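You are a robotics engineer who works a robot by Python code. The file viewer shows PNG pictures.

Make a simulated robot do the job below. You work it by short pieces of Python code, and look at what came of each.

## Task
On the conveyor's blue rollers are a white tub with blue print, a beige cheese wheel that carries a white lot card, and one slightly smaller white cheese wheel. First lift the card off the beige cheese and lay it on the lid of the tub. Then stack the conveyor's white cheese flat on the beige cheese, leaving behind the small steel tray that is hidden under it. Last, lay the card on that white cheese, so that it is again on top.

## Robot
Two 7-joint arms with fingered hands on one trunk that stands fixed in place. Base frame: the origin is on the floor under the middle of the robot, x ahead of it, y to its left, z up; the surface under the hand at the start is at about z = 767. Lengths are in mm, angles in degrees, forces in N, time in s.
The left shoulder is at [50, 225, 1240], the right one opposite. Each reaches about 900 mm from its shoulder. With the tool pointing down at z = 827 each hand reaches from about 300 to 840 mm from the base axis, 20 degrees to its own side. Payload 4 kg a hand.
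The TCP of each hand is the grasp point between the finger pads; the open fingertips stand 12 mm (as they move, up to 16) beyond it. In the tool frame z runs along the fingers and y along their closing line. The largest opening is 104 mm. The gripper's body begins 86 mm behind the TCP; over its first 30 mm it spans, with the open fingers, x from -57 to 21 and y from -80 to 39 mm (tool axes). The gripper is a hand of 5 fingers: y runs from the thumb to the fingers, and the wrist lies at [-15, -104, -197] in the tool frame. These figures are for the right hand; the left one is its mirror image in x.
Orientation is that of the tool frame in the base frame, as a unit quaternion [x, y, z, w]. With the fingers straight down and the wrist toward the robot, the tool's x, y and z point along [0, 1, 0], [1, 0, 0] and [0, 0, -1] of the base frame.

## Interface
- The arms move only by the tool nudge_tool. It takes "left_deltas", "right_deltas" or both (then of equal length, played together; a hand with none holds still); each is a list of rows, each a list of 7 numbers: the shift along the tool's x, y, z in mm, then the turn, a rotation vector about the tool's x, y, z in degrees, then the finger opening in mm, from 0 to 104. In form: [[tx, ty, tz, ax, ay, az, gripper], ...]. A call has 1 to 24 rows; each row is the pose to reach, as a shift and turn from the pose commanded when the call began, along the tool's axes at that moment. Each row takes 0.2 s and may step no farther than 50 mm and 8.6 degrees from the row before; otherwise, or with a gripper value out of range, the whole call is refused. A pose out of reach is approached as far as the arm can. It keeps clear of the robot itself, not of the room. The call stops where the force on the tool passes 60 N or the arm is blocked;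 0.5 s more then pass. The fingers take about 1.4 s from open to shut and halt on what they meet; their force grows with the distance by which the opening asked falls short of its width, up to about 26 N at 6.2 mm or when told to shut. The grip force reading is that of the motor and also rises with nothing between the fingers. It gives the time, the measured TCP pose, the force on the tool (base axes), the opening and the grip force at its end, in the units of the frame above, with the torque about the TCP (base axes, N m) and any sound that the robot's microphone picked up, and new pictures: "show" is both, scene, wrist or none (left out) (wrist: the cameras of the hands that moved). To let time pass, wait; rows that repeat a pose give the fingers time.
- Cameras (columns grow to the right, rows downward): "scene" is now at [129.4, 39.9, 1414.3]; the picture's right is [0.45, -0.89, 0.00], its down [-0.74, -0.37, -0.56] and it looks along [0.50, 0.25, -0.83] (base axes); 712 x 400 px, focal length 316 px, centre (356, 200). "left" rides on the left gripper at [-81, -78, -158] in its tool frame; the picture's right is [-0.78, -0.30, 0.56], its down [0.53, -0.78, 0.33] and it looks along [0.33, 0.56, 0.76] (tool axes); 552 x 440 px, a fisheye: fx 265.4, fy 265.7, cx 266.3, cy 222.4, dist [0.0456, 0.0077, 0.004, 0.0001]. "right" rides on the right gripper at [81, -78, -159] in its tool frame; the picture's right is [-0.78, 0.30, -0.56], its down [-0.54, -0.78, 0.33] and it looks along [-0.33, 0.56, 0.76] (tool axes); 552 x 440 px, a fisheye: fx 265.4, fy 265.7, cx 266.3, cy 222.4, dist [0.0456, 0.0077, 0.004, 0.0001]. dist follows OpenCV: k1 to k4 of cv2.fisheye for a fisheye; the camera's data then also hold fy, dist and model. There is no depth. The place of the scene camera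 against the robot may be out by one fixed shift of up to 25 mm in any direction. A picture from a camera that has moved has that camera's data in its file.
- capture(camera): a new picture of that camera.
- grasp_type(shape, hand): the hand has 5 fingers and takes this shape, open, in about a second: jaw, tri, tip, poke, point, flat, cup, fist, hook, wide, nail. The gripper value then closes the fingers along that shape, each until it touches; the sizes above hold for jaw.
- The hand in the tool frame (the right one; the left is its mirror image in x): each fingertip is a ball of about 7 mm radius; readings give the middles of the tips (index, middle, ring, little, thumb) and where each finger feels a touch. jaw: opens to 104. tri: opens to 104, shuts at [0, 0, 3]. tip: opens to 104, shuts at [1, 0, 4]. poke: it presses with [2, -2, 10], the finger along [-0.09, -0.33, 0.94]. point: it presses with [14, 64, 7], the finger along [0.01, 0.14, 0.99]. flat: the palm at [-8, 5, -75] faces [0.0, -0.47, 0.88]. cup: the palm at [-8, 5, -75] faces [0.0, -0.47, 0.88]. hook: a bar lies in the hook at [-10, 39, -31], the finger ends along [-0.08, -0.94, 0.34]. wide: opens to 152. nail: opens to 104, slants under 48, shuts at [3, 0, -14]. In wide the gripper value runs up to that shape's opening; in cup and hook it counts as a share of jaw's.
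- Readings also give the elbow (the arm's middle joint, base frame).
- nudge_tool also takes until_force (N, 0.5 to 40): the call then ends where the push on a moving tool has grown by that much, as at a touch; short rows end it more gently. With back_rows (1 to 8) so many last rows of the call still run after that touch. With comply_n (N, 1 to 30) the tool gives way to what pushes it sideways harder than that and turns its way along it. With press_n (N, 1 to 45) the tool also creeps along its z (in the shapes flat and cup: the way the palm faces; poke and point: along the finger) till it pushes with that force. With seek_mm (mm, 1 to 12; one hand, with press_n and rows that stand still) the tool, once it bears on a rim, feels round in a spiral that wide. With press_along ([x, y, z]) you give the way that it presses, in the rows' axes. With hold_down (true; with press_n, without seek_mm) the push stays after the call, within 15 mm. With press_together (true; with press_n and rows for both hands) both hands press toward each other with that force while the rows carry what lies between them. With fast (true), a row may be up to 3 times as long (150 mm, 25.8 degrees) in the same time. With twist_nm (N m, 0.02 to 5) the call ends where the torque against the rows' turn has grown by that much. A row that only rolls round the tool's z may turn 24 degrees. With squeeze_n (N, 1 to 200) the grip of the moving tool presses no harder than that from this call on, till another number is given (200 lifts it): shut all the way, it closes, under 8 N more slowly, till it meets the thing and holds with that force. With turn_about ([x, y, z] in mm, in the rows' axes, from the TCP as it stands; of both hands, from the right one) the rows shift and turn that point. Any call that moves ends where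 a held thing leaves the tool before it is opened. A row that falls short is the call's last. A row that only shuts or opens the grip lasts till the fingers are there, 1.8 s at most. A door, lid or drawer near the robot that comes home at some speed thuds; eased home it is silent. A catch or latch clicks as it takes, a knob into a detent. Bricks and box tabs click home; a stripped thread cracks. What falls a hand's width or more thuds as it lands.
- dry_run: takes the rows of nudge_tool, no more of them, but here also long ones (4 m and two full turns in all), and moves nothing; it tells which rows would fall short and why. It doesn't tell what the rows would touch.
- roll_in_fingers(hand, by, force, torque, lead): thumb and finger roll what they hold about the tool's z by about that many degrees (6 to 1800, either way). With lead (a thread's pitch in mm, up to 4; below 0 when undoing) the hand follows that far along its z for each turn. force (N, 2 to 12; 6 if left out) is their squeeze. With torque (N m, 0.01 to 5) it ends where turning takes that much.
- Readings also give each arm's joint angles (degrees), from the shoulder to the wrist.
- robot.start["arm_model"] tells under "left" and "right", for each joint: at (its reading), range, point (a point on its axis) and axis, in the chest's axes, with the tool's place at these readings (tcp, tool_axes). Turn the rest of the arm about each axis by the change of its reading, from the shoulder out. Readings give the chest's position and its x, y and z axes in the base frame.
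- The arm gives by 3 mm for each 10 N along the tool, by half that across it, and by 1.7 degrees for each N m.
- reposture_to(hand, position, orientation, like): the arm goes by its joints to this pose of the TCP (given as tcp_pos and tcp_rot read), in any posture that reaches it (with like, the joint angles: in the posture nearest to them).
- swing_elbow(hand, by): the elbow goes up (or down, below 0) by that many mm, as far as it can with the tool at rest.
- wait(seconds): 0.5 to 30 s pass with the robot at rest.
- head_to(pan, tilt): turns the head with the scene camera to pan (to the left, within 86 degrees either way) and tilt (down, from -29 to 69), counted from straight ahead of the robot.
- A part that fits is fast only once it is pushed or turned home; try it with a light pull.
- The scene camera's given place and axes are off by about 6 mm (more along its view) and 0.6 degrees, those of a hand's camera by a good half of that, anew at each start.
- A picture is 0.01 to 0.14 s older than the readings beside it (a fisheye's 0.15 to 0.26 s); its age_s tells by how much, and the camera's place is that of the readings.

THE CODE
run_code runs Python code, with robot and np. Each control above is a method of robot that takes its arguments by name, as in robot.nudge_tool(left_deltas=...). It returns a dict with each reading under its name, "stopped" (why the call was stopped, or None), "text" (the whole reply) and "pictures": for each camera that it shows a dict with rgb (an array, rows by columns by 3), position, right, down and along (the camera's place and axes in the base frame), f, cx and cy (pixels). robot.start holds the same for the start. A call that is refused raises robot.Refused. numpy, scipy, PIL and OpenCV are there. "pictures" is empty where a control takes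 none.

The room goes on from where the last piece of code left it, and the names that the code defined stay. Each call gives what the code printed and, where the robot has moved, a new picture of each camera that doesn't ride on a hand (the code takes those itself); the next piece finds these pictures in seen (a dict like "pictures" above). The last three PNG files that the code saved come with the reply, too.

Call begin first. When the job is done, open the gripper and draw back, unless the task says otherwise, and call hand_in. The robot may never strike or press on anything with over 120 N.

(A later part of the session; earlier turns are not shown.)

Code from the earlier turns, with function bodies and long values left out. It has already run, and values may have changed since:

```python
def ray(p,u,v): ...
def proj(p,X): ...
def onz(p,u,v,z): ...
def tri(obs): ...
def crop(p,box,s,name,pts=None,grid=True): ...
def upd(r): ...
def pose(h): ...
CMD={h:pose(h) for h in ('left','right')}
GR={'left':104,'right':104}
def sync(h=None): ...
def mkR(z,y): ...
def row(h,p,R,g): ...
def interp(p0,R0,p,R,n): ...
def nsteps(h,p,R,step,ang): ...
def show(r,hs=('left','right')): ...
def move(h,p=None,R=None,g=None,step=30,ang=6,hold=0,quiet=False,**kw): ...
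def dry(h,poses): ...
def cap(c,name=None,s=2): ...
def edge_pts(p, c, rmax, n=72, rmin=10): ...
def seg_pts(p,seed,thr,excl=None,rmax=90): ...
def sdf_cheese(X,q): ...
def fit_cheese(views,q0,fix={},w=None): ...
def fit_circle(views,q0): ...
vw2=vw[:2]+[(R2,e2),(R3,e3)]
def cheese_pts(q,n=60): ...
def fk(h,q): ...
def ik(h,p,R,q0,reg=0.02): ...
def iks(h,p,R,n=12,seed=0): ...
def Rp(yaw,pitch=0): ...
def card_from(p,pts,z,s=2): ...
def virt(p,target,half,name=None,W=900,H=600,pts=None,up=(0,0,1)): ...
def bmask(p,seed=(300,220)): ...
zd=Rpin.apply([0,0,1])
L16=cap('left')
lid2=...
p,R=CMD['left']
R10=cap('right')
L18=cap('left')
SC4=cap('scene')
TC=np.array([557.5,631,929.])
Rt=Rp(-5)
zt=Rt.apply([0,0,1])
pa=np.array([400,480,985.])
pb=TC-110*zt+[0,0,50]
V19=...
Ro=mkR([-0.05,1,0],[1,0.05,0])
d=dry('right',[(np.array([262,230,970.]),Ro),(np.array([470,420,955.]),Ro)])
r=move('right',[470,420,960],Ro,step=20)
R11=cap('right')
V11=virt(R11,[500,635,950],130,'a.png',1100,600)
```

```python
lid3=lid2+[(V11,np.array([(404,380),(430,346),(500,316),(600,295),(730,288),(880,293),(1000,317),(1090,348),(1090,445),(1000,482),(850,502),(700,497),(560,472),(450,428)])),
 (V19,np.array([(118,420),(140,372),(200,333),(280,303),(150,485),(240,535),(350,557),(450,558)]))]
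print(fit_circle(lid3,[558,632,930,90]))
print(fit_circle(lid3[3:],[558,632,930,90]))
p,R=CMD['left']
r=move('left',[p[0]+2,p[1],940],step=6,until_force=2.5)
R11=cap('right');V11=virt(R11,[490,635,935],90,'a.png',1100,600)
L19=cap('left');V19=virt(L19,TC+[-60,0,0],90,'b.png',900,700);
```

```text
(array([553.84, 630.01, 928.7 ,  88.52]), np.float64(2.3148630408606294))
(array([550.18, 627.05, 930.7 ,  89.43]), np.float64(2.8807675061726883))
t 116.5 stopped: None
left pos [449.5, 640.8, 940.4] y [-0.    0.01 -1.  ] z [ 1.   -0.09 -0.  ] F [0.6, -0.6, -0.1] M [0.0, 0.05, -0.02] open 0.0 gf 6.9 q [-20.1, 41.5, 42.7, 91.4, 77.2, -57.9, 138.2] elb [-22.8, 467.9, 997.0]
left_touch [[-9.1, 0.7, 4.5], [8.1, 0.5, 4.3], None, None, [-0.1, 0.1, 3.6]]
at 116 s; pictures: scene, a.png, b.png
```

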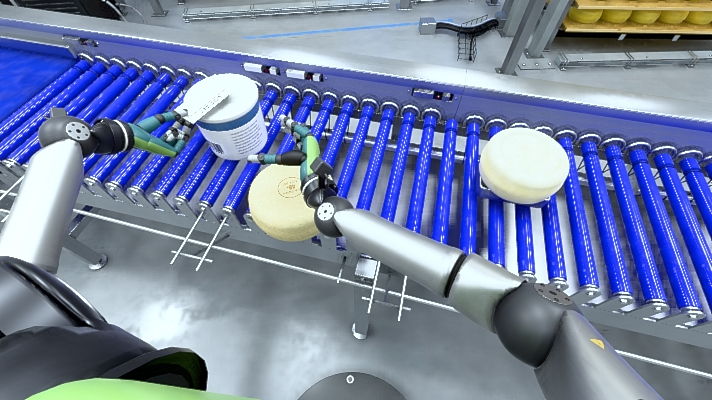

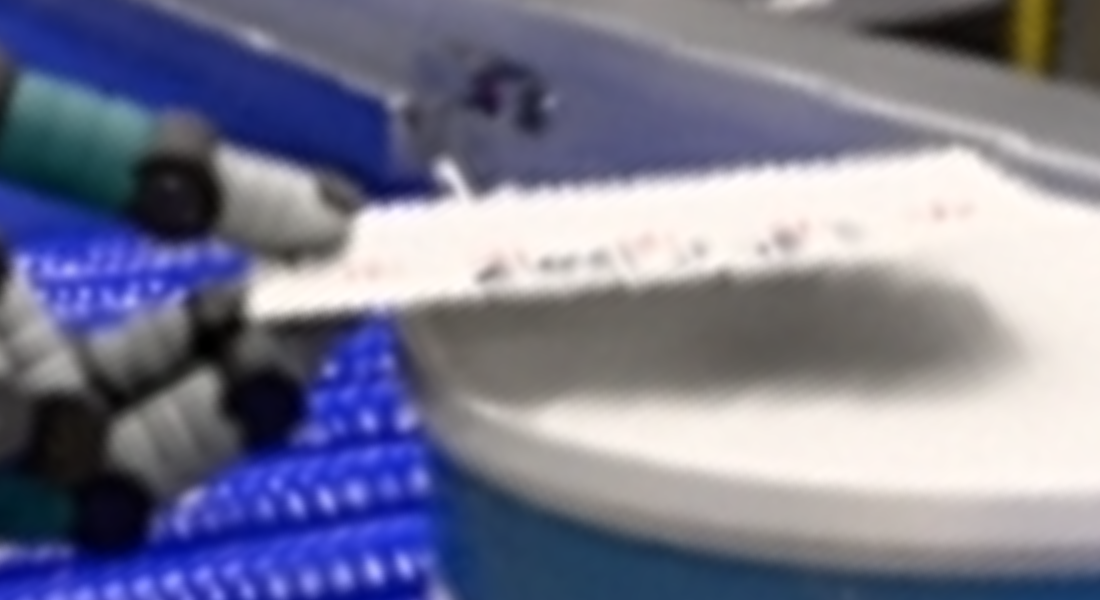

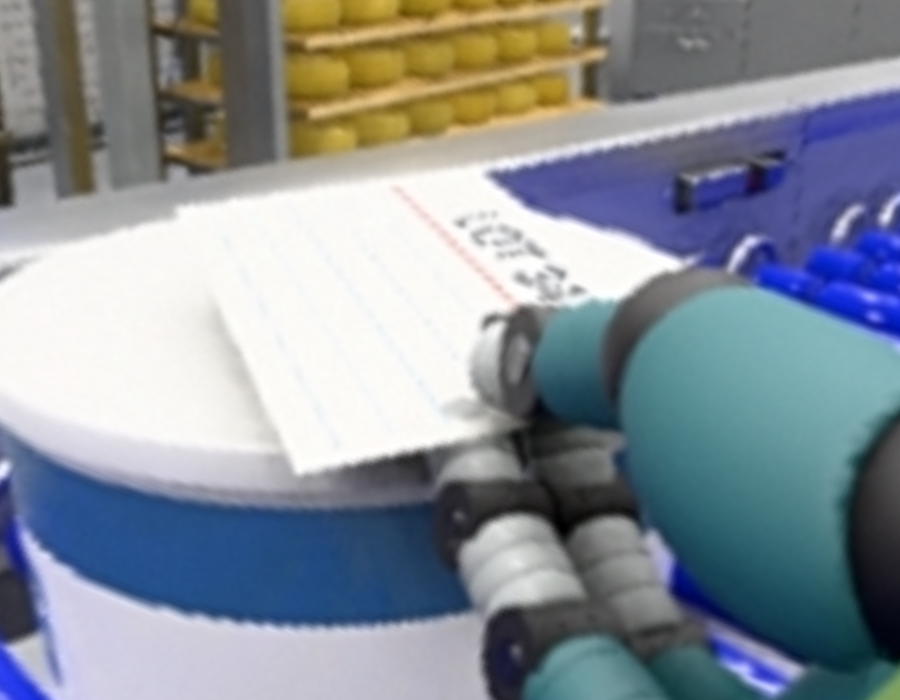

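```python
p,R=CMD['left']
r=move('left',p+[1,0,-2],Rp(-5,5),step=2,ang=1.5,quiet=True)
p,R=CMD['left']
r=move('left',p+[0,0,-5.5],step=0.7,until_force=1.5)
R11=cap('right');V11=virt(R11,[490,635,935],90,'a.png',1100,600)
L19=cap('left');V19=virt(L19,TC+[-60,0,0],90,'b.png',900,700);
```

```text
t 119.8 stopped: None
left pos [451.4, 642.3, 934.3] y [-0.08  0.01 -1.  ] z [ 0.99 -0.08 -0.08] F [-0.9, -0.9, 0.1] M [-0.01, -0.01, -0.02] open 0.0 gf 7.0 q [-20.4, 44.1, 41.0, 91.3, 74.4, -60.0, 142.4] elb [-20.0, 476.3, 1007.0]
left_touch [[-9.2, 0.5, 2.9], [8.4, -0.5, 3.7], None, None, [-0.5, 0.7, 3.9]]
at 120 s; pictures: scene, a.png, b.png
```

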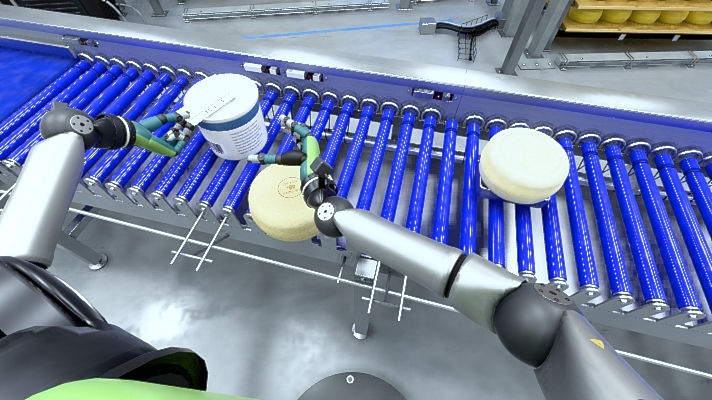

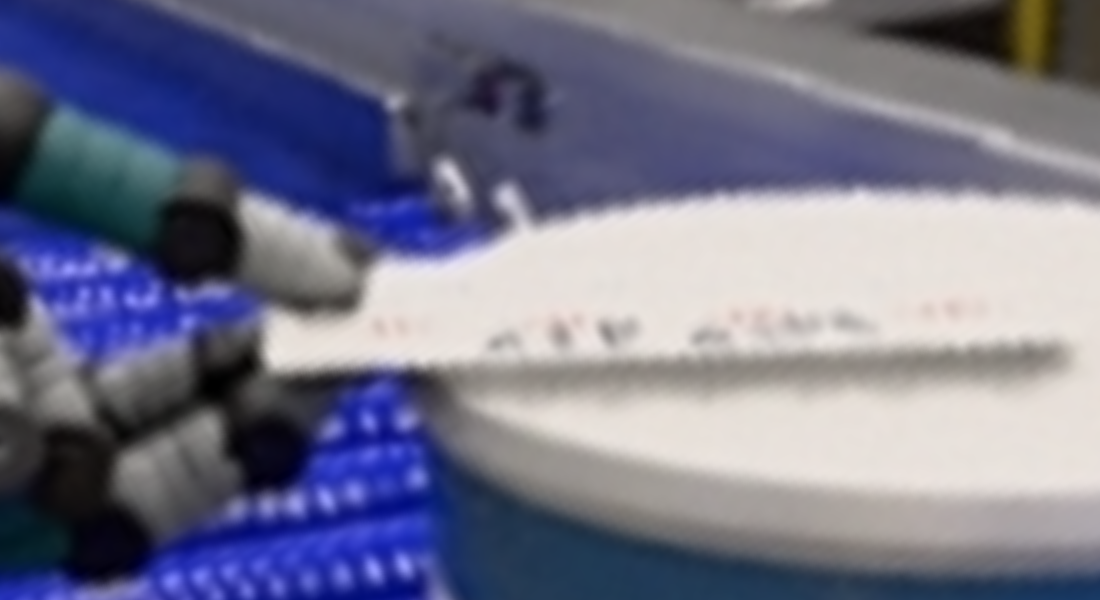

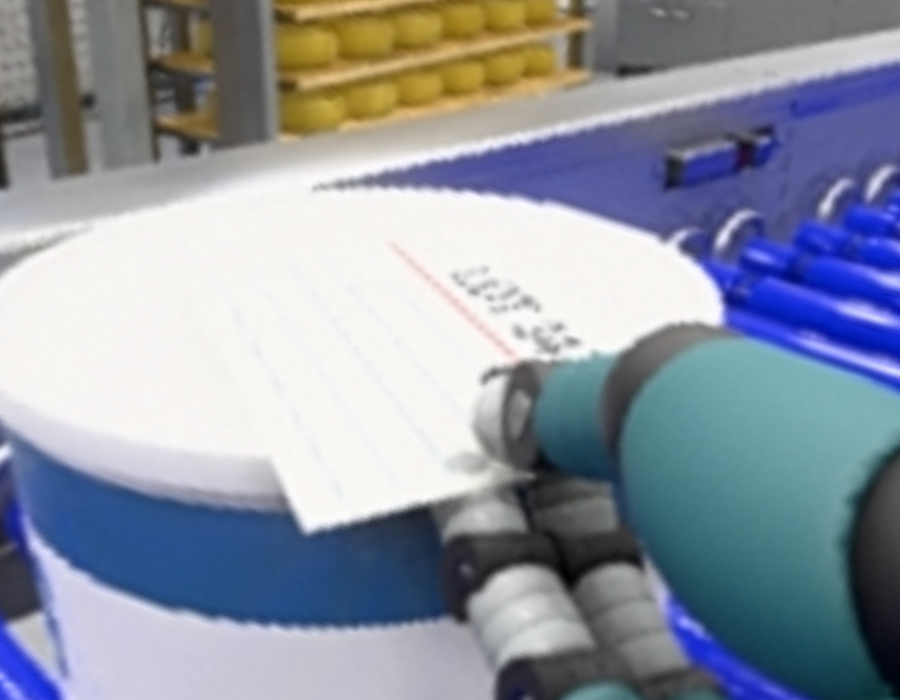

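```python
p,R=CMD['left']
r=move('left',p+[0,0,-1],step=0.5,until_force=1.5,quiet=True)
PLACE1=(pose('left')[0].copy(),CMD['left'][1])
r=move('left',g=14,hold=3)
R11=cap('right');V11=virt(R11,[490,635,935],90,'a.png',1100,600)
p,R=CMD['left']
r=move('left',p-10*zt,step=2,quiet=True)
r=move('left',p-40*zt,step=6)
R11=cap('right');V11=virt(R11,[490,635,935],90,'b.png',1100,600)
L20=cap('left');V20=virt(L20,TC+[-40,0,0],120,'c.png',900,700);
```

```text
t 122.4 stopped: None
left pos [451.0, 640.7, 932.3] y [-0.08  0.01 -1.  ] z [ 0.99 -0.09 -0.08] F [-0.7, 0.2, -0.3] M [-0.01, 0.01, 0.02] open 11.9 gf 0.0 q [-20.4, 44.0, 40.9, 91.2, 74.4, -59.9, 142.3] elb [-24.0, 478.5, 1007.4]
t 125.3 stopped: None
left pos [410.5, 643.5, 932.1] y [-0.08  0.01 -1.  ] z [ 0.99 -0.08 -0.08] F [-0.2, 0.7, -0.1] M [0.02, -0.01, -0.01] open 11.9 gf 0.1 q [-26.2, 40.6, 47.5, 94.6, 76.6, -62.0, 139.2] elb [-51.3, 463.0, 1003.5]
at 125 s; pictures: scene, a.png, b.png, c.png
```

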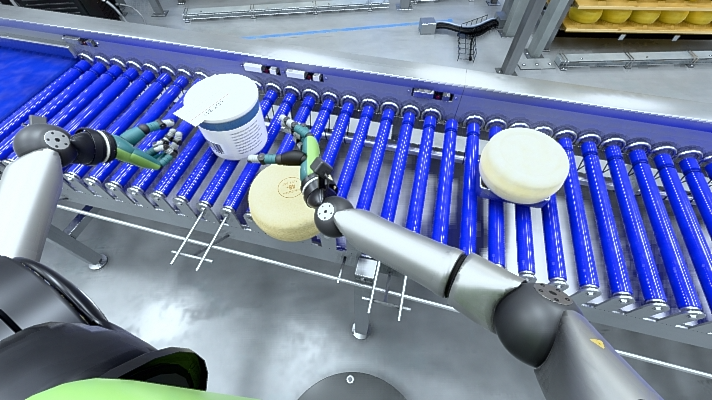

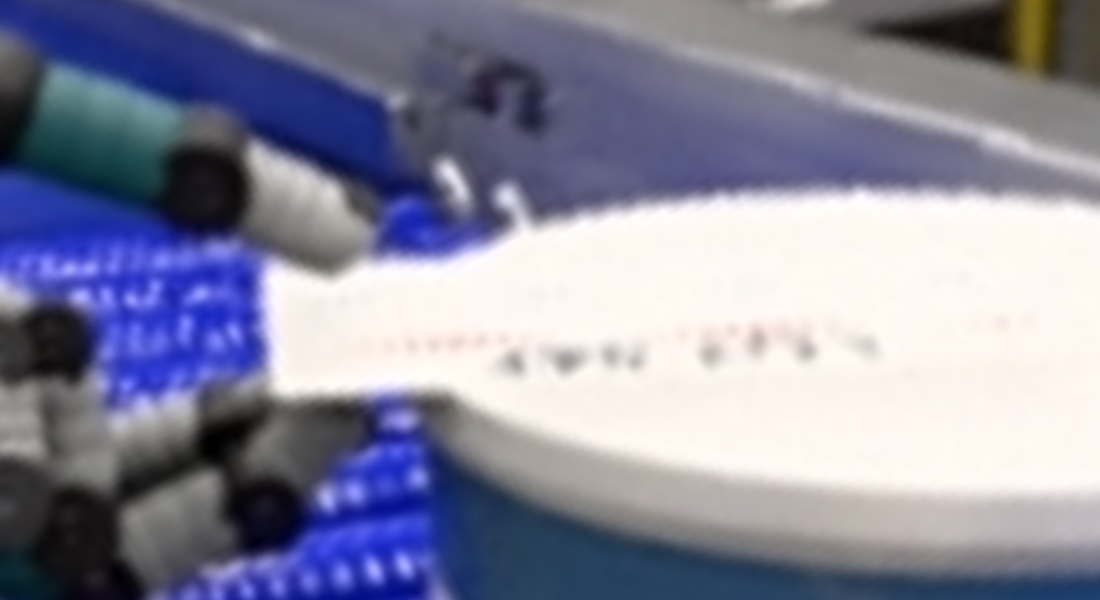

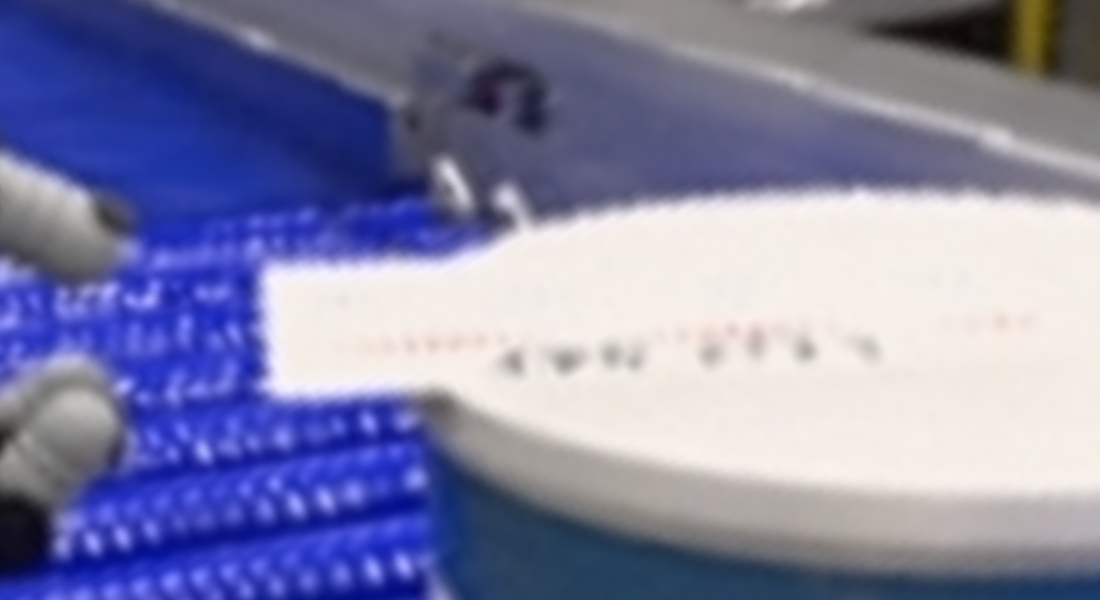

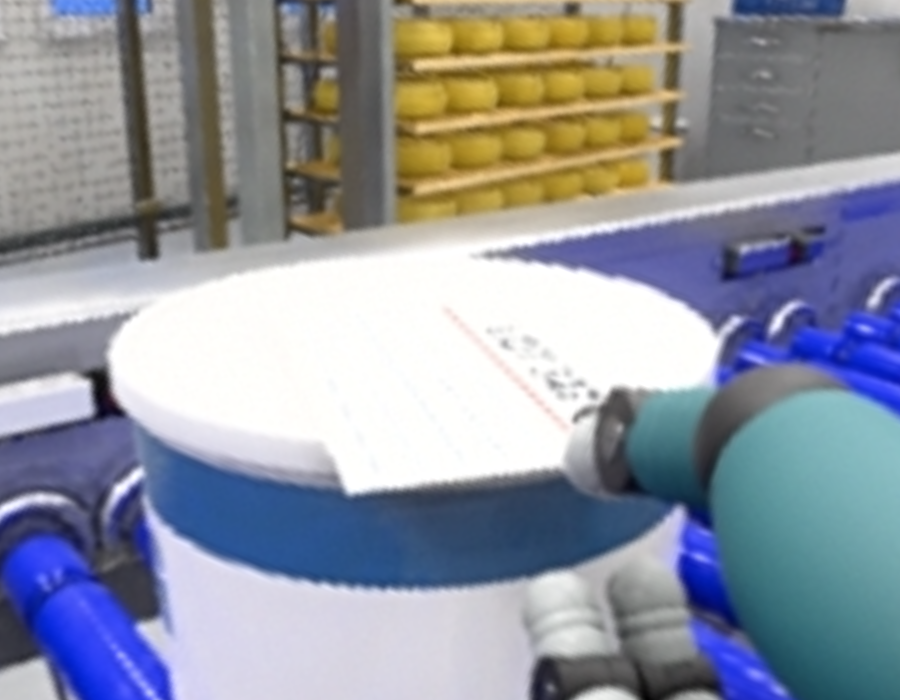

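```python
p,R=CMD['left']
r=move('left',[340,590,990],step=20,quiet=True)
r=move('right',[430,200,1000],step=30,quiet=True)
r=move('right',[470,-60,1010],step=30)
NT=np.array([0,-0.47,0.88]);NT/=np.linalg.norm(NT);FT=np.array([0,NT[2],-NT[1]])
PALM={'right':np.array([-8,5,-75.]),'left':np.array([8,5,-75.])}
def palm_pose(h,c,psi,rad,fwd=0,up=0,pitch=0):
    a=np.radians(psi);b=np.radians(pitch);s=1 if h=='right' else -1
    f0=np.array([np.cos(a),np.sin(a),0]);n=s*np.array([-np.sin(a),np.cos(a),0])
    f=f0*np.cos(b)+np.array([0,0,-np.sin(b)])
    R=mkR(NT[2]*n+FT[2]*f,NT[1]*n+FT[1]*f)
    pp=np.array(c,float)-rad*n+fwd*f0+[0,0,up]
    return pp-R.apply(PALM[h]),R
WC=np.array([725,-80,865.]); DC=np.array([430,359,912.])
for h in ('left','right'):
    for c,psi in [(WC,5),(DC,40)]:
        p,R=palm_pose(h,c,psi,91,0,10)
        print(h,c,p)
        for o in iks(h,p,R,n=10)[:5]: print('   ',o)
```

```text
t 131.1 stopped: None
right pos [469.8, -59.0, 1010.8] y [1.   0.05 0.  ] z [-0.05  1.   -0.01] F [0.4, -0.3, 1.1] M [0.0, 0.03, 0.0] open 103.5 gf 0.0 q [49.5, 59.2, -85.5, 113.1, 66.3, 19.3, 81.9] elb [198.5, -517.8, 1114.5]
left [725. -80. 865.] [753.85 -54.9  883.  ]
    (27.0, array([  53.,    4.,  -86.,   40.,  -76.,  -34., -125.]), array([ 329.,  230., 1028.]))
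    (24.0, array([  43.,    1.,  -56.,   40., -106.,  -23., -124.]), array([296., 213., 991.]))
    (24.0, array([ 44.,   1., -59.,  40.,  77.,  24.,  55.]), array([300., 215., 994.]))
    (22.0, array([  40.,   -1.,  -47.,   40., -118.,  -20., -121.]), array([287., 203., 982.]))
    (20.0, array([ 38.,  -3., -39.,  40.,  48.,  18.,  64.]), array([279., 192., 976.]))
left [430. 359. 912.] [439.23 396.1  930.  ]
    (28.0, array([-29.,   8.,  21., 116.,  19.,  -1.,  88.]), array([-100.,  281.,  928.]))
    (28.0, array([-28.,   7.,  22., 116.,  52.,  -2.,  55.]), array([-99., 276., 927.]))
    (28.0, array([ 19.,  77., -81., 116., 118.,  78.,  44.]), array([  84.,  562., 1151.]))
    (28.0, array([ -0.,  76., -59., 116., 116.,  73.,  42.]), array([  60.,  560., 1137.]))
    (28.0, array([   5.,   76.,  -65.,  116.,  -63.,  -75., -138.]), array([  67.,  561., 1141.]))
right [725. -80. 865.] [757.77 -99.71 883.  ]
    (39.0, array([ 55.,  21., -88.,  41.,  63.,  33., 100.]), array([ 322., -333., 1047.]))
    (39.0, array([ 44.,  18., -55.,  41.,  18.,  25., 118.]), array([ 293., -317., 1004.]))
    (39.0, array([ 52.,  21., -81.,  41.,  56.,  31., 102.]), array([ 316., -332., 1038.]))
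    (39.0, array([  61.,   20., -107.,   41.,  -97.,  -39.,  -83.]), array([ 340., -329., 1072.]))
    (28.0, array([  49.,   20.,  -72.,   41., -136.,  -28.,  -74.]), array([ 308., -329., 1026.]))
right [430. 359. 912.] [468.14 361.65 930.  ]
    (14.0, array([ 42.,  -9., -81.,  60.,  66.,  11.,  66.]), array([ 282., -150.,  988.]))
    (14.0, array([  52.,   -9.,  -98.,   60.,  -89.,  -22., -122.]), array([ 320., -151., 1029.]))
    (14.0, array([  40.,   -9.,  -77.,   60., -125.,   -9., -108.]), array([ 272., -148.,  980.]))
    (12.0, array([ 35., -11., -69.,  60.,  12.,   6., 106.]), array([ 251., -140.,  965.]))
    (4.0, array([ 22., -19., -45.,  60.,  97., -17.,  -5.]), array([185., -97., 943.]))
at 131 s; pictures: scene
```

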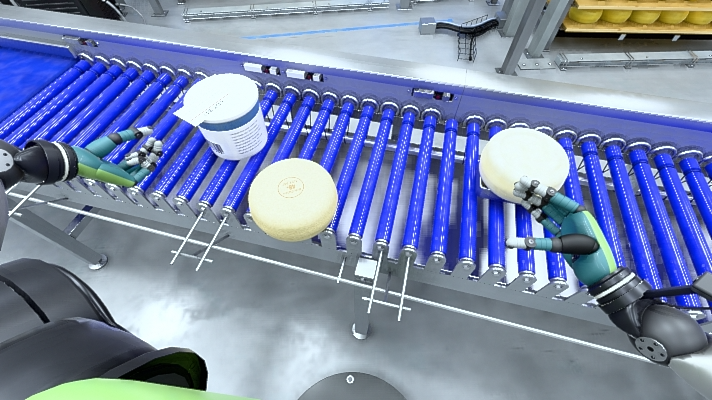

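```python
pr,Rr=palm_pose('right',WC,5,190,-120,150)
r=move('right',pr,Rr)
pl,Rl=palm_pose('left',WC,15,260,-150,170)
print(pl)
r=move('left',[380,450,1060],step=25,quiet=True)
q,e=ik('left',pl,Rl,np.array([40,30,-70,90,90,45,50.]));print(q,e)
r=upd(robot.reposture_to(hand='left',position=pl.tolist(),orientation=Rl.as_quat().tolist(),like=q.tolist()))
sync('left');show(r,('left',))
def inpalm(h,t):
    t=np.array(t)-PALM[h]; s=1 if h=='right' else -1
    return np.stack([t@FT,t@NT,s*t[:,0]],1).round(0).tolist()
for h in ('left','right'):
    r=upd(robot.grasp_type(shape='cup',hand=h)); GR[h]=104
r=upd(robot.wait(seconds=1))
for g in [104,80,60,40,20,104]:
    r=move('right',g=g,hold=4,quiet=True);print(g,r['right_opening'],inpalm('right',r['right_fingertips']))
    if g in (60,): L21=cap('left','a.png')
L22=cap('left','b.png');R12=cap('right','c.png')
```

```text
t 133.1 stopped: None
right pos [648.4, -209.5, 1022.2] y [ 0.92 -0.39 -0.  ] z [ 0.39  0.92 -0.  ] F [0.3, 0.1, 0.3] M [-0.02, 0.02, 0.01] open 103.5 gf 0.1 q [50.7, 58.3, -75.1, 92.6, 84.8, 18.3, 74.6] elb [208.1, -512.9, 1121.0]
[ 560.42   74.14 1043.  ]
[ 41.48  44.02 -74.59 120.   140.57  61.52   0.85] 0.017916569126472142
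t 138.9 stopped: None
left pos [560.0, 74.4, 1043.4] y [ 0.73  0.68 -0.  ] z [ 0.68 -0.73  0.  ] F [0.0, 0.5, -0.6] M [-0.03, 0.02, -0.02] open 11.9 gf 0.0 q [39.1, 43.6, -71.9, 120.0, 140.3, 60.3, -0.6] elb [220.9, 454.0, 1037.6]
104 60.3 [[104.0, -1.0, 27.0], [116.0, -4.0, -0.0], [107.0, -4.0, -30.0], [80.0, -3.0, -56.0], [50.0, 21.0, 62.0]]
80 54.1 [[103.0, 6.0, 25.0], [115.0, 7.0, -1.0], [104.0, 9.0, -29.0], [79.0, 6.0, -55.0], [50.0, 19.0, 62.0]]
60 40.3 [[100.0, 15.0, 26.0], [111.0, 19.0, -1.0], [103.0, 13.0, -29.0], [76.0, 11.0, -54.0], [50.0, 19.0, 62.0]]
40 22.4 [[97.0, 22.0, 25.0], [108.0, 24.0, -1.0], [97.0, 23.0, -26.0], [74.0, 19.0, -52.0], [50.0, 19.0, 61.0]]
20 11.4 [[90.0, 33.0, 23.0], [99.0, 36.0, -0.0], [91.0, 33.0, -26.0], [67.0, 28.0, -50.0], [50.0, 19.0, 61.0]]
104 59.0 [[105.0, -3.0, 26.0], [117.0, -5.0, -1.0], [107.0, -4.0, -30.0], [80.0, -2.0, -56.0], [50.0, 19.0, 61.0]]
at 154 s; pictures: scene, a.png, b.png, c.png
```

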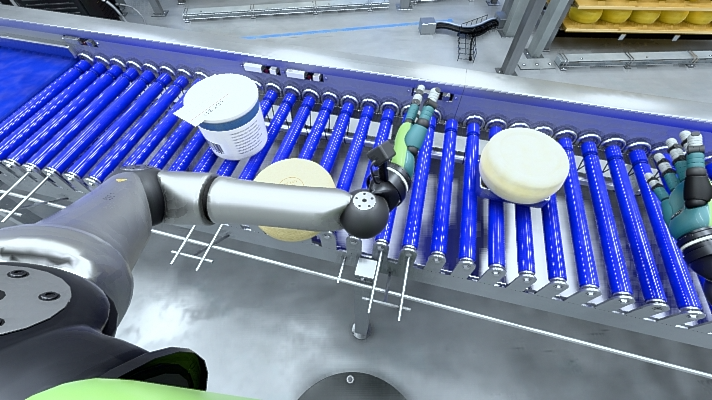

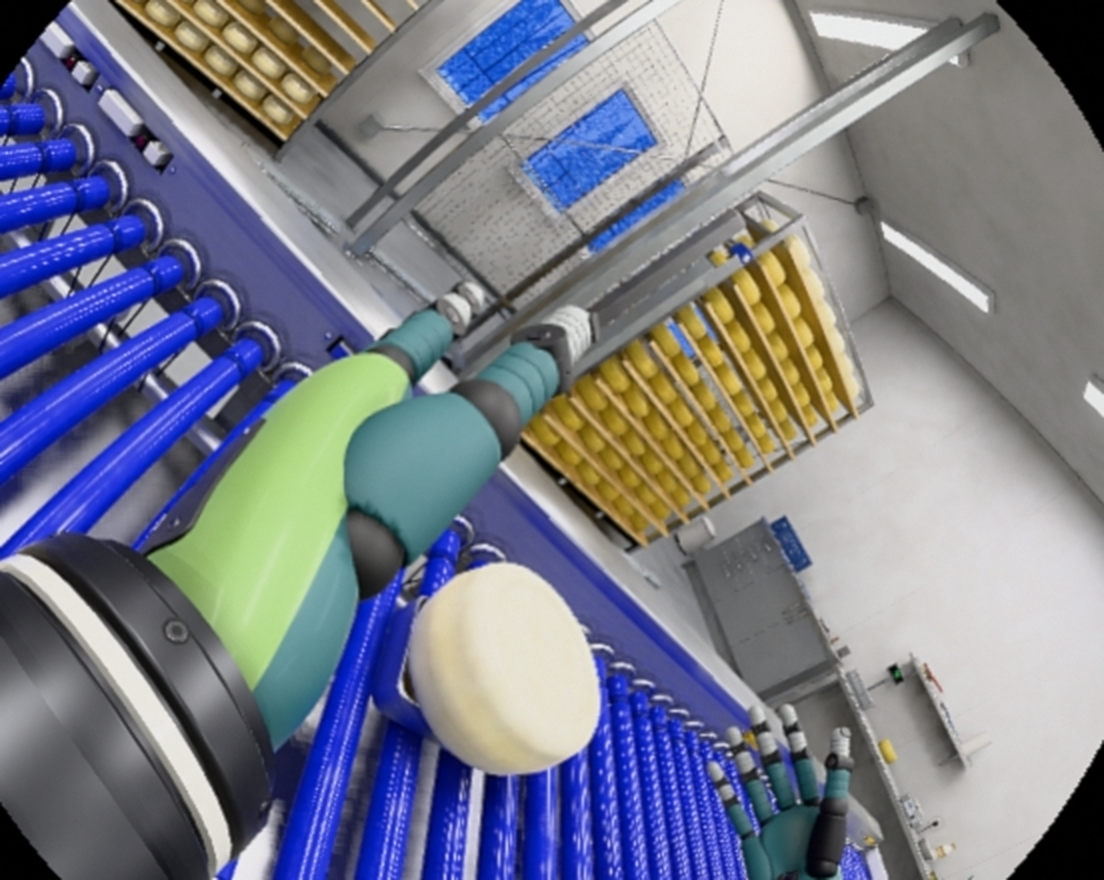

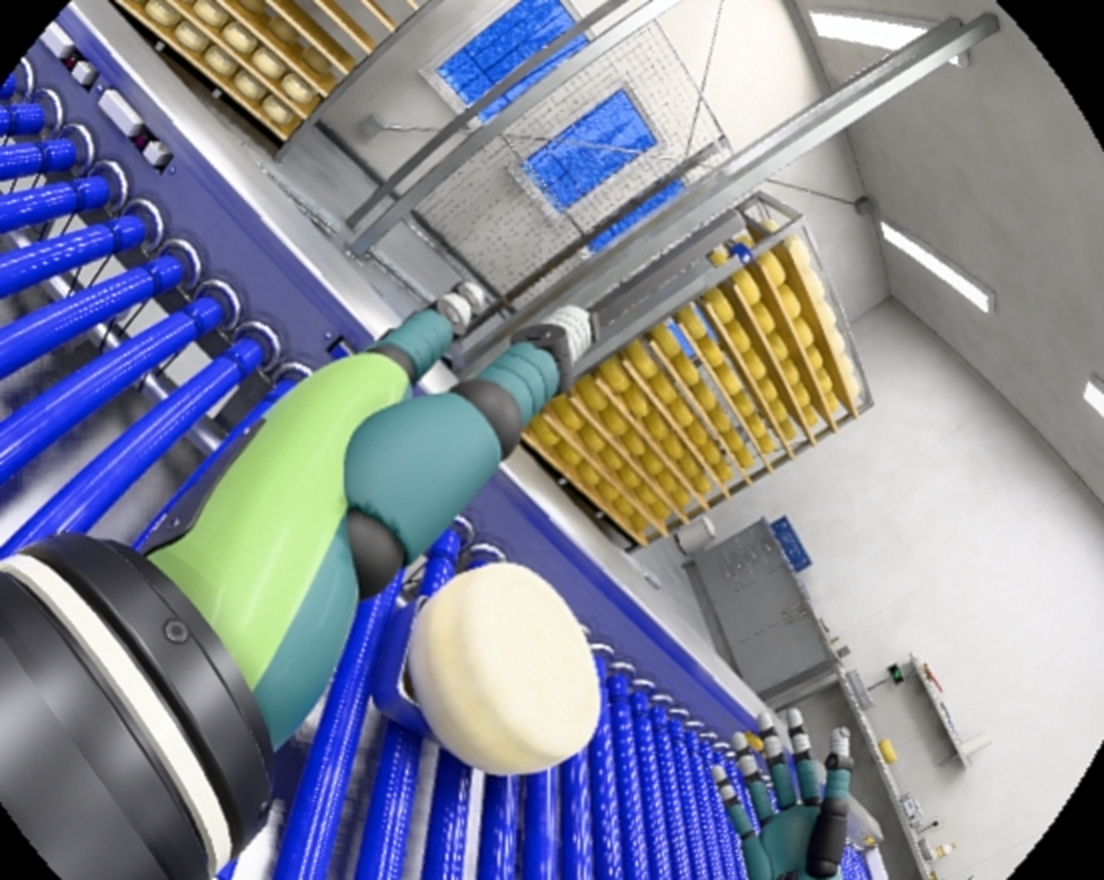

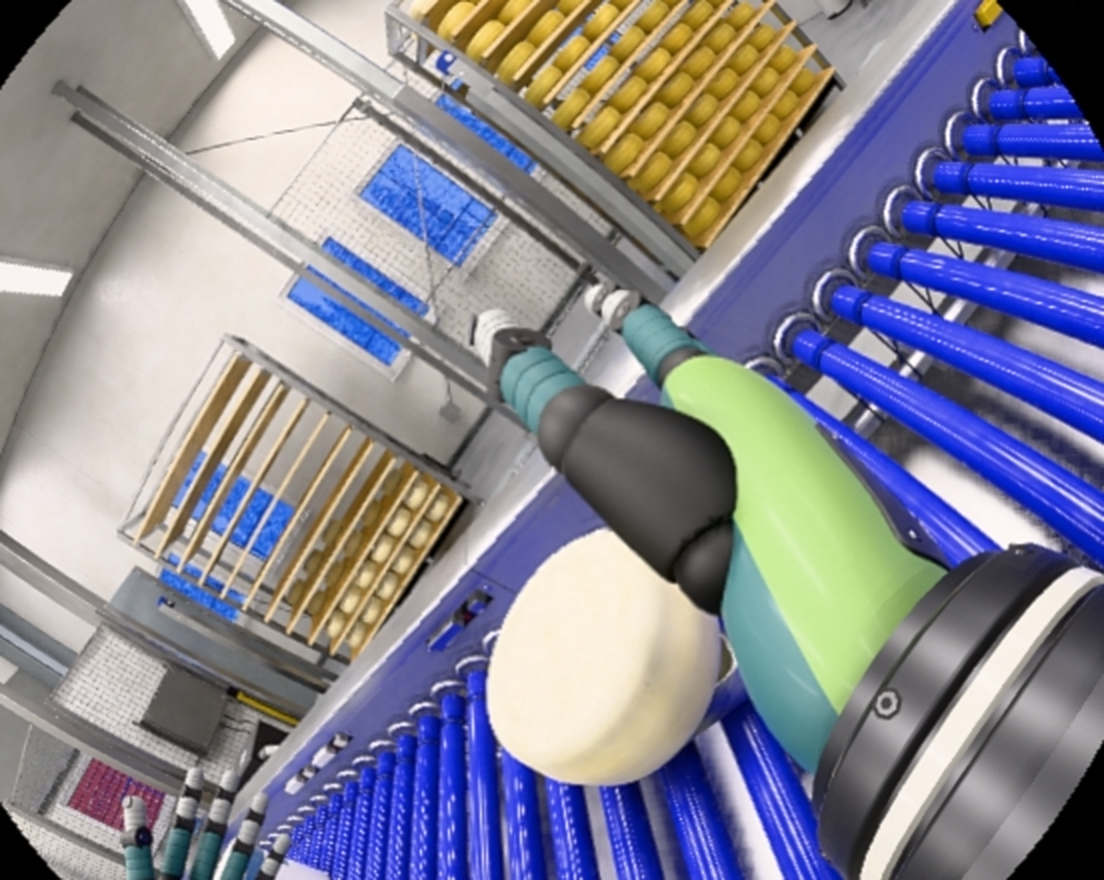

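```python
r=move('right',g=0,hold=4,quiet=True);print(0,r['right_opening'],inpalm('right',r['right_fingertips']))
r=move('right',g=104,hold=4,quiet=True)
ew1=np.array([(410,655),(420,610),(455,575),(500,562),(545,582),(580,622),(598,675),(598,725),(565,762),(510,774),(465,762),(430,722)])/2-.5
ew2=np.array([(487,700),(494,640),(520,585),(560,548),(603,528),(720,650),(710,705),(675,755),(610,785),(555,779),(505,748)])/2-.5
qw,e=fit_cheese(vw2+[(L22,ew1),(R12,ew2)],[725,-80,90,820,905,22]);print(qw,e)
print(fit_cheese([(L22,ew1),(R12,ew2)],[725,-80,90,820,905,22],{5:22}))
Vw=virt(L16,[725,-80,865],130,'c.png',900,500,pts=cheese_pts(qw))
r=upd(robot.head_to(pan=-5,tilt=45))
SC5=r['pictures']['scene']
p,R=pose('right');pp=p+R.apply(PALM['right'])
virt(SC5,pp,150,'a.png',900,700,pts=[pp]);
virt(L22,pp,150,'b.png',900,700,pts=[pp]);
```

```text
0 0.1 [[40.0, 59.0, 16.0], [50.0, 62.0, -2.0], [38.0, 61.0, -19.0], [28.0, 48.0, -38.0], [50.0, 19.0, 61.0]]
[727.28 -78.73  92.78 813.9  909.76  33.04] 1.2122950639762315
(array([729.91, -77.63,  92.73, 819.46, 903.34,  22.02]), np.float64(1.1696630963138244))
at 160 s; pictures: scene, c.png, a.png, b.png
```

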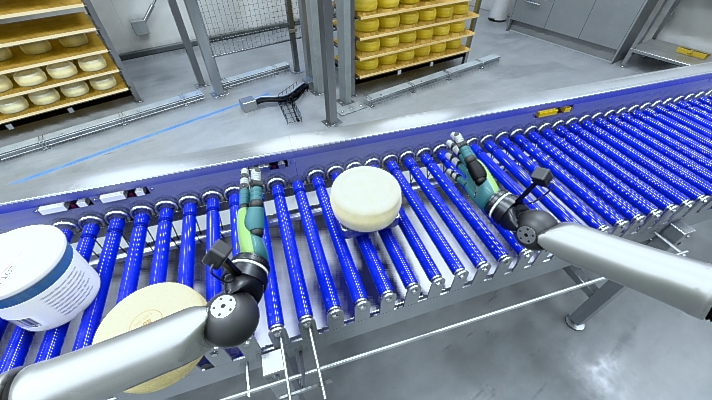

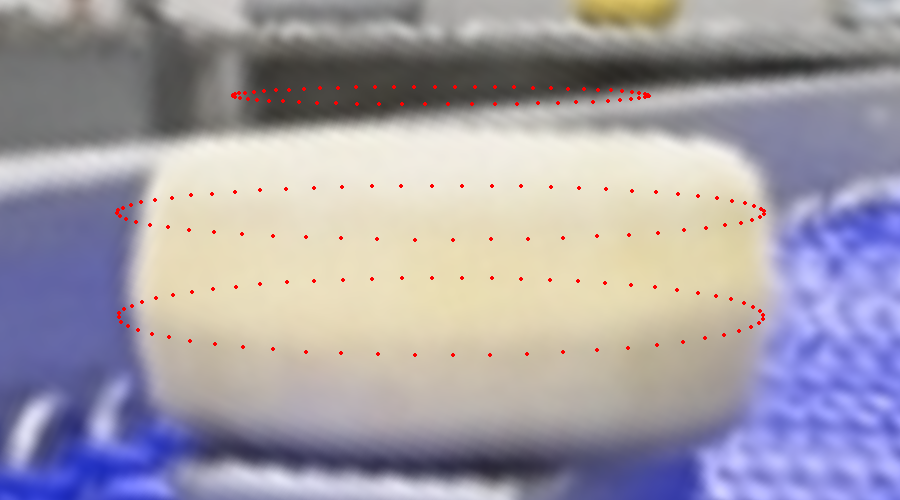

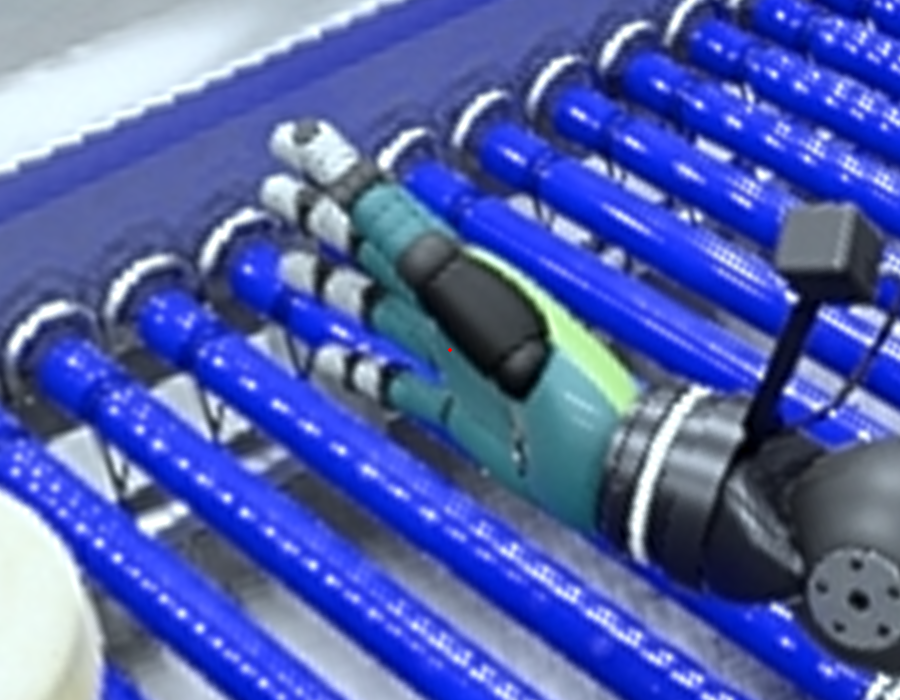

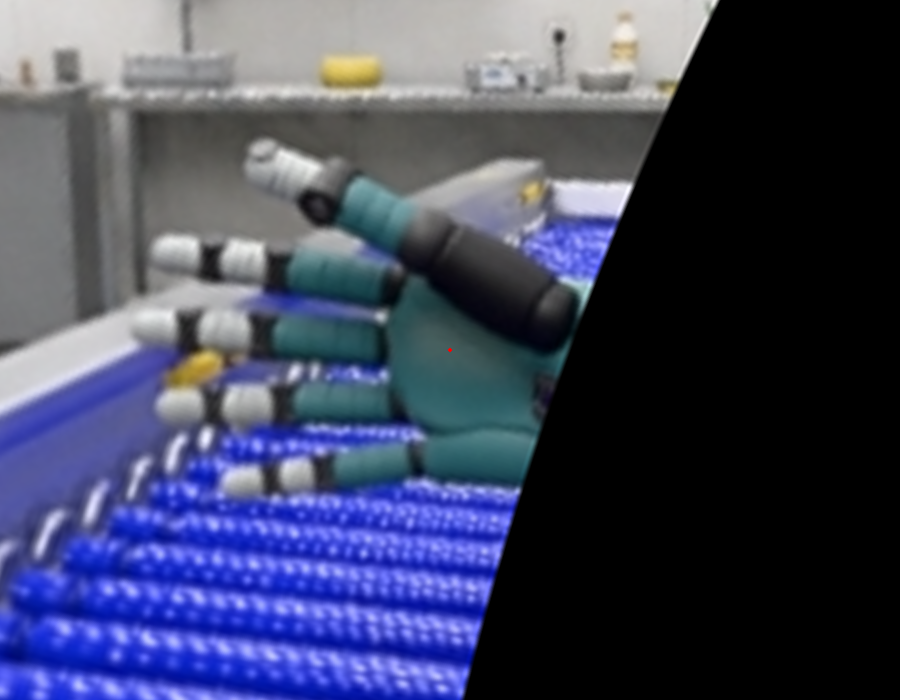

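```python
r=upd(robot.grasp_type(shape='flat',hand='right'))
for g in [104,50,0,104]:
    r=move('right',g=g,hold=4,quiet=True);print(g,r['right_opening'],inpalm('right',r['right_fingertips']))
L23=cap('left');SC6=cap('scene')
p,R=pose('right');pp=p+R.apply(PALM['right'])
virt(SC6,pp,150,'a.png',900,700,pts=[pp]);
virt(L23,pp,150,'b.png',900,700,pts=[pp]);
p,R=pose('left');pp=p+R.apply(PALM['left'])
virt(SC6,pp,150,'c.png',900,700,pts=[pp+R.apply(FT)*k for k in range(-80,120,10)]);
```

```text
104 0.0 [[105.0, 1.0, 20.0], [115.0, 2.0, -2.0], [106.0, 1.0, -25.0], [80.0, 2.0, -47.0], [59.0, 0.0, 47.0]]
50 0.0 [[105.0, 1.0, 20.0], [115.0, 2.0, -2.0], [106.0, 1.0, -25.0], [80.0, 2.0, -47.0], [60.0, -0.0, 47.0]]
0 0.0 [[105.0, 1.0, 20.0], [115.0, 2.0, -2.0], [106.0, 1.0, -25.0], [80.0, 2.0, -47.0], [60.0, -0.0, 47.0]]
104 0.0 [[105.0, 1.0, 20.0], [115.0, 2.0, -2.0], [106.0, 1.0, -25.0], [80.0, 2.0, -47.0], [60.0, -0.0, 47.0]]
at 176 s; pictures: scene, a.png, b.png, c.png
```

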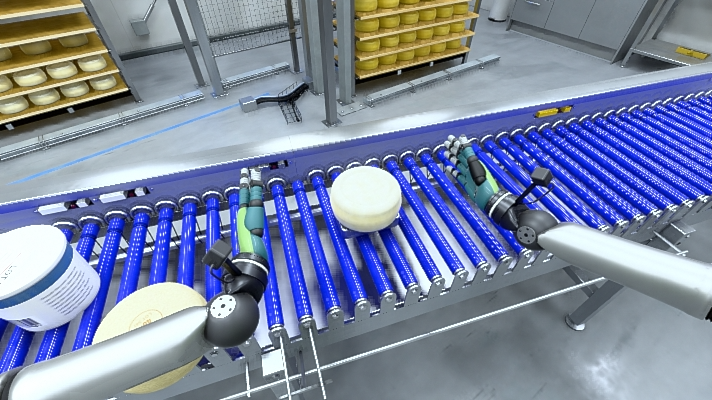

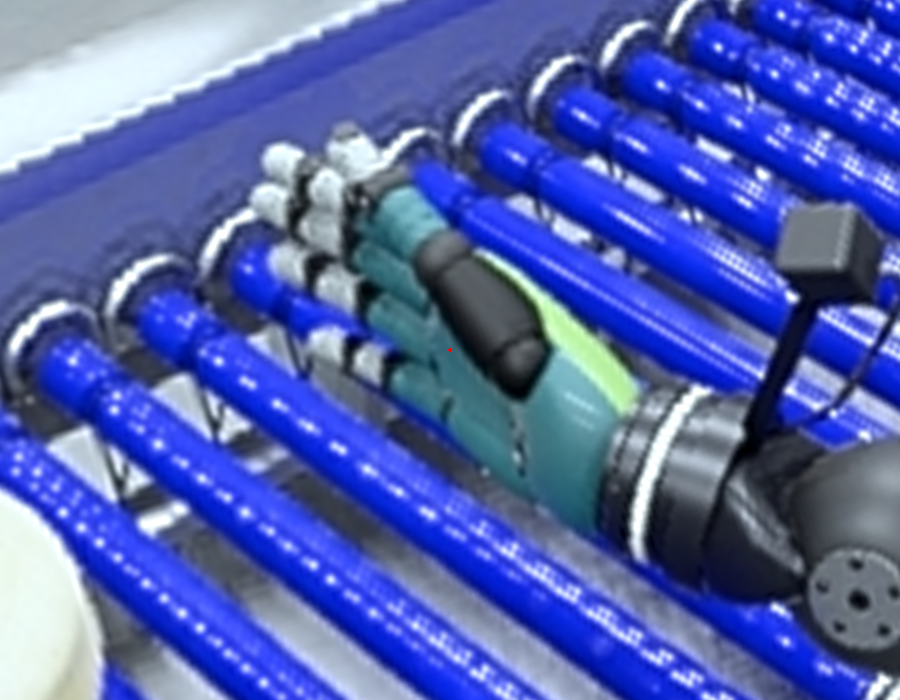

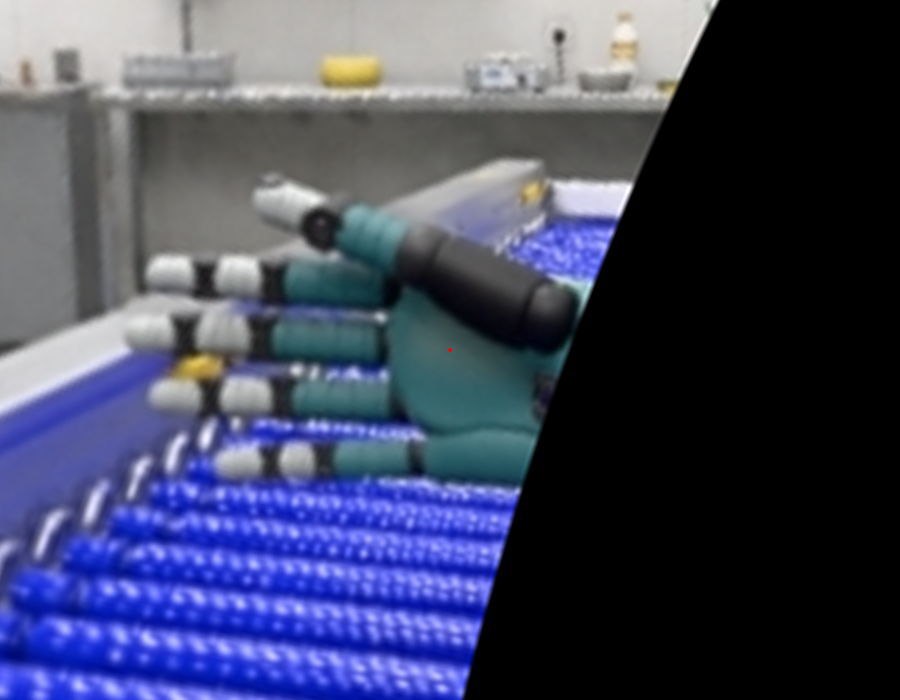

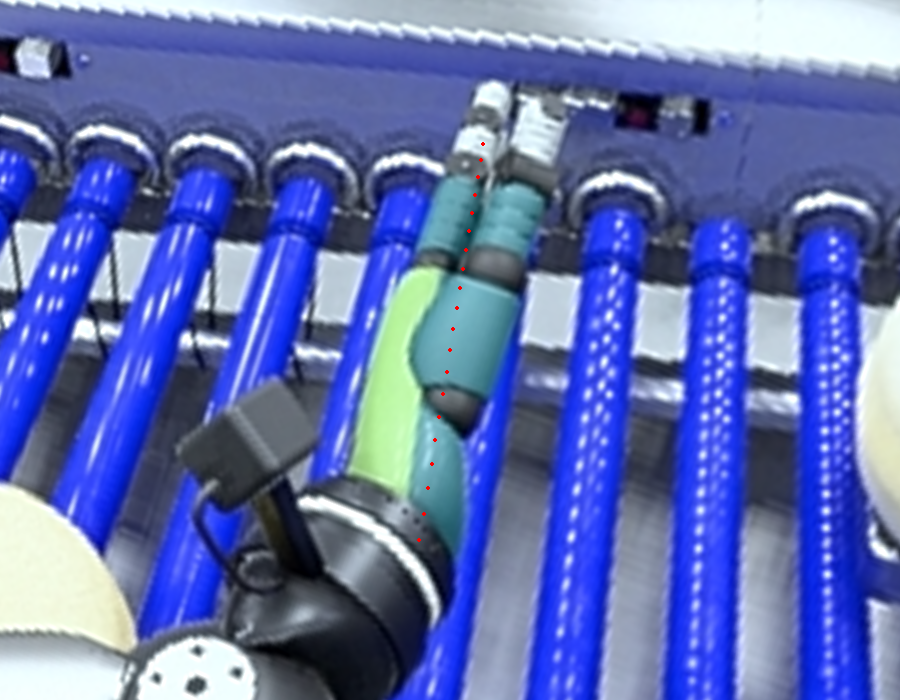

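```python
r=upd(robot.grasp_type(shape='cup',hand='right'))
def move2(tl,tr,g=None,step=25,ang=5,hold=0,**kw):
    T={'left':tl,'right':tr}
    if g is not None: GR['left']=GR['right']=g
    n=max(nsteps(h,*T[h],step,ang) for h in T)
    way={h:interp(*CMD[h],*T[h],n)+[T[h]]*hold for h in T}
    for i in range(0,n+hold,24):
        r=upd(robot.nudge_tool(**{h+'_deltas':[row(h,a,b,GR[h]) for a,b in way[h][i:i+24]] for h in T},**kw))
        bad=bool(r['stopped'])
        for h in T:
            CMD[h]=way[h][i:i+24][-1]; bad|=np.linalg.norm(pose(h)[0]-CMD[h][0])>8
        if bad: print('!!',r['stopped']); sync(); break
    show(r); return r
WC=np.array([727.5,-79,860.]); PSI=6
pre={h:palm_pose(h,WC,PSI,130,-10,110) for h in ('left','right')}
r=move2(pre['left'],pre['right'])
DC=np.array([430,359,911.])
for psi2 in (35,45,55):
    seq=[(WC,PSI,130,14),(WC,PSI,92,14),(WC+[0,0,95],PSI,92,14),((WC+DC)/2+[0,0,75],(PSI+psi2)/2,92,14),(DC+[0,0,45],psi2,92,14),(DC,psi2,92,14),(DC,psi2,125,14),(DC+[0,0,100],psi2,125,14)]
    d=robot.dry_run(**{h+'_deltas':[row(h,*palm_pose(h,c,ps,rad,-10,up),104) for c,ps,rad,up in seq] for h in ('left','right')})
    print(psi2,d['text'])
```

```text
t 179.1 stopped: None
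left pos [742.1, -16.3, 978.0] y [0.83 0.56 0.  ] z [ 0.56 -0.83  0.  ] F [-0.2, 0.6, 0.9] M [-0.02, -0.01, 0.02] open 59.2 gf 0.2 q [49.9, 17.9, -70.6, 68.6, 126.2, 29.6, 19.0] elb [314.0, 318.2, 1028.7]
right pos [754.1, -137.8, 976.4] y [ 0.93 -0.38 -0.  ] z [ 0.38  0.93 -0.  ] F [0.2, -0.3, 0.3] M [-0.02, 0.0, -0.02] open 58.4 gf 0.2 q [60.2, 35.2, -85.3, 61.9, 68.8, 22.3, 94.7] elb [309.0, -409.1, 1095.9]
35 every row is in reach
left fingertips at the last pose, as now bent (base frame): [[435.0, 518.0, 1053.0], [443.0, 526.0, 1025.0], [437.0, 518.0, 996.0], [413.0, 503.0, 969.0], [402.0, 469.0, 1087.0]]
right fingertips at the last pose, as now bent (base frame): [[582.0, 309.0, 1052.0], [590.0, 317.0, 1024.0], [583.0, 310.0, 995.0], [560.0, 296.0, 969.0], [524.0, 295.0, 1086.0]]
45 every row is in reach
left fingertips at the last pose, as now bent (base frame): [[407.0, 516.0, 1053.0], [414.0, 526.0, 1025.0], [409.0, 517.0, 996.0], [389.0, 498.0, 969.0], [383.0, 463.0, 1087.0]]
right fingertips at the last pose, as now bent (base frame): [[588.0, 336.0, 1052.0], [595.0, 346.0, 1024.0], [590.0, 337.0, 995.0], [569.0, 319.0, 969.0], [534.0, 312.0, 1086.0]]
55 every row is in reach
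left fingertips at the last pose, as now bent (base frame): [[380.0, 510.0, 1053.0], [385.0, 520.0, 1025.0], [382.0, 511.0, 996.0], [365.0, 488.0, 969.0], [366.0, 453.0, 1087.0]]
right fingertips at the last pose, as now bent (base frame): [[590.0, 364.0, 1052.0], [595.0, 374.0, 1024.0], [591.0, 365.0, 995.0], [574.0, 344.0, 969.0], [541.0, 331.0, 1086.0]]
at 179 s; pictures: scene
```

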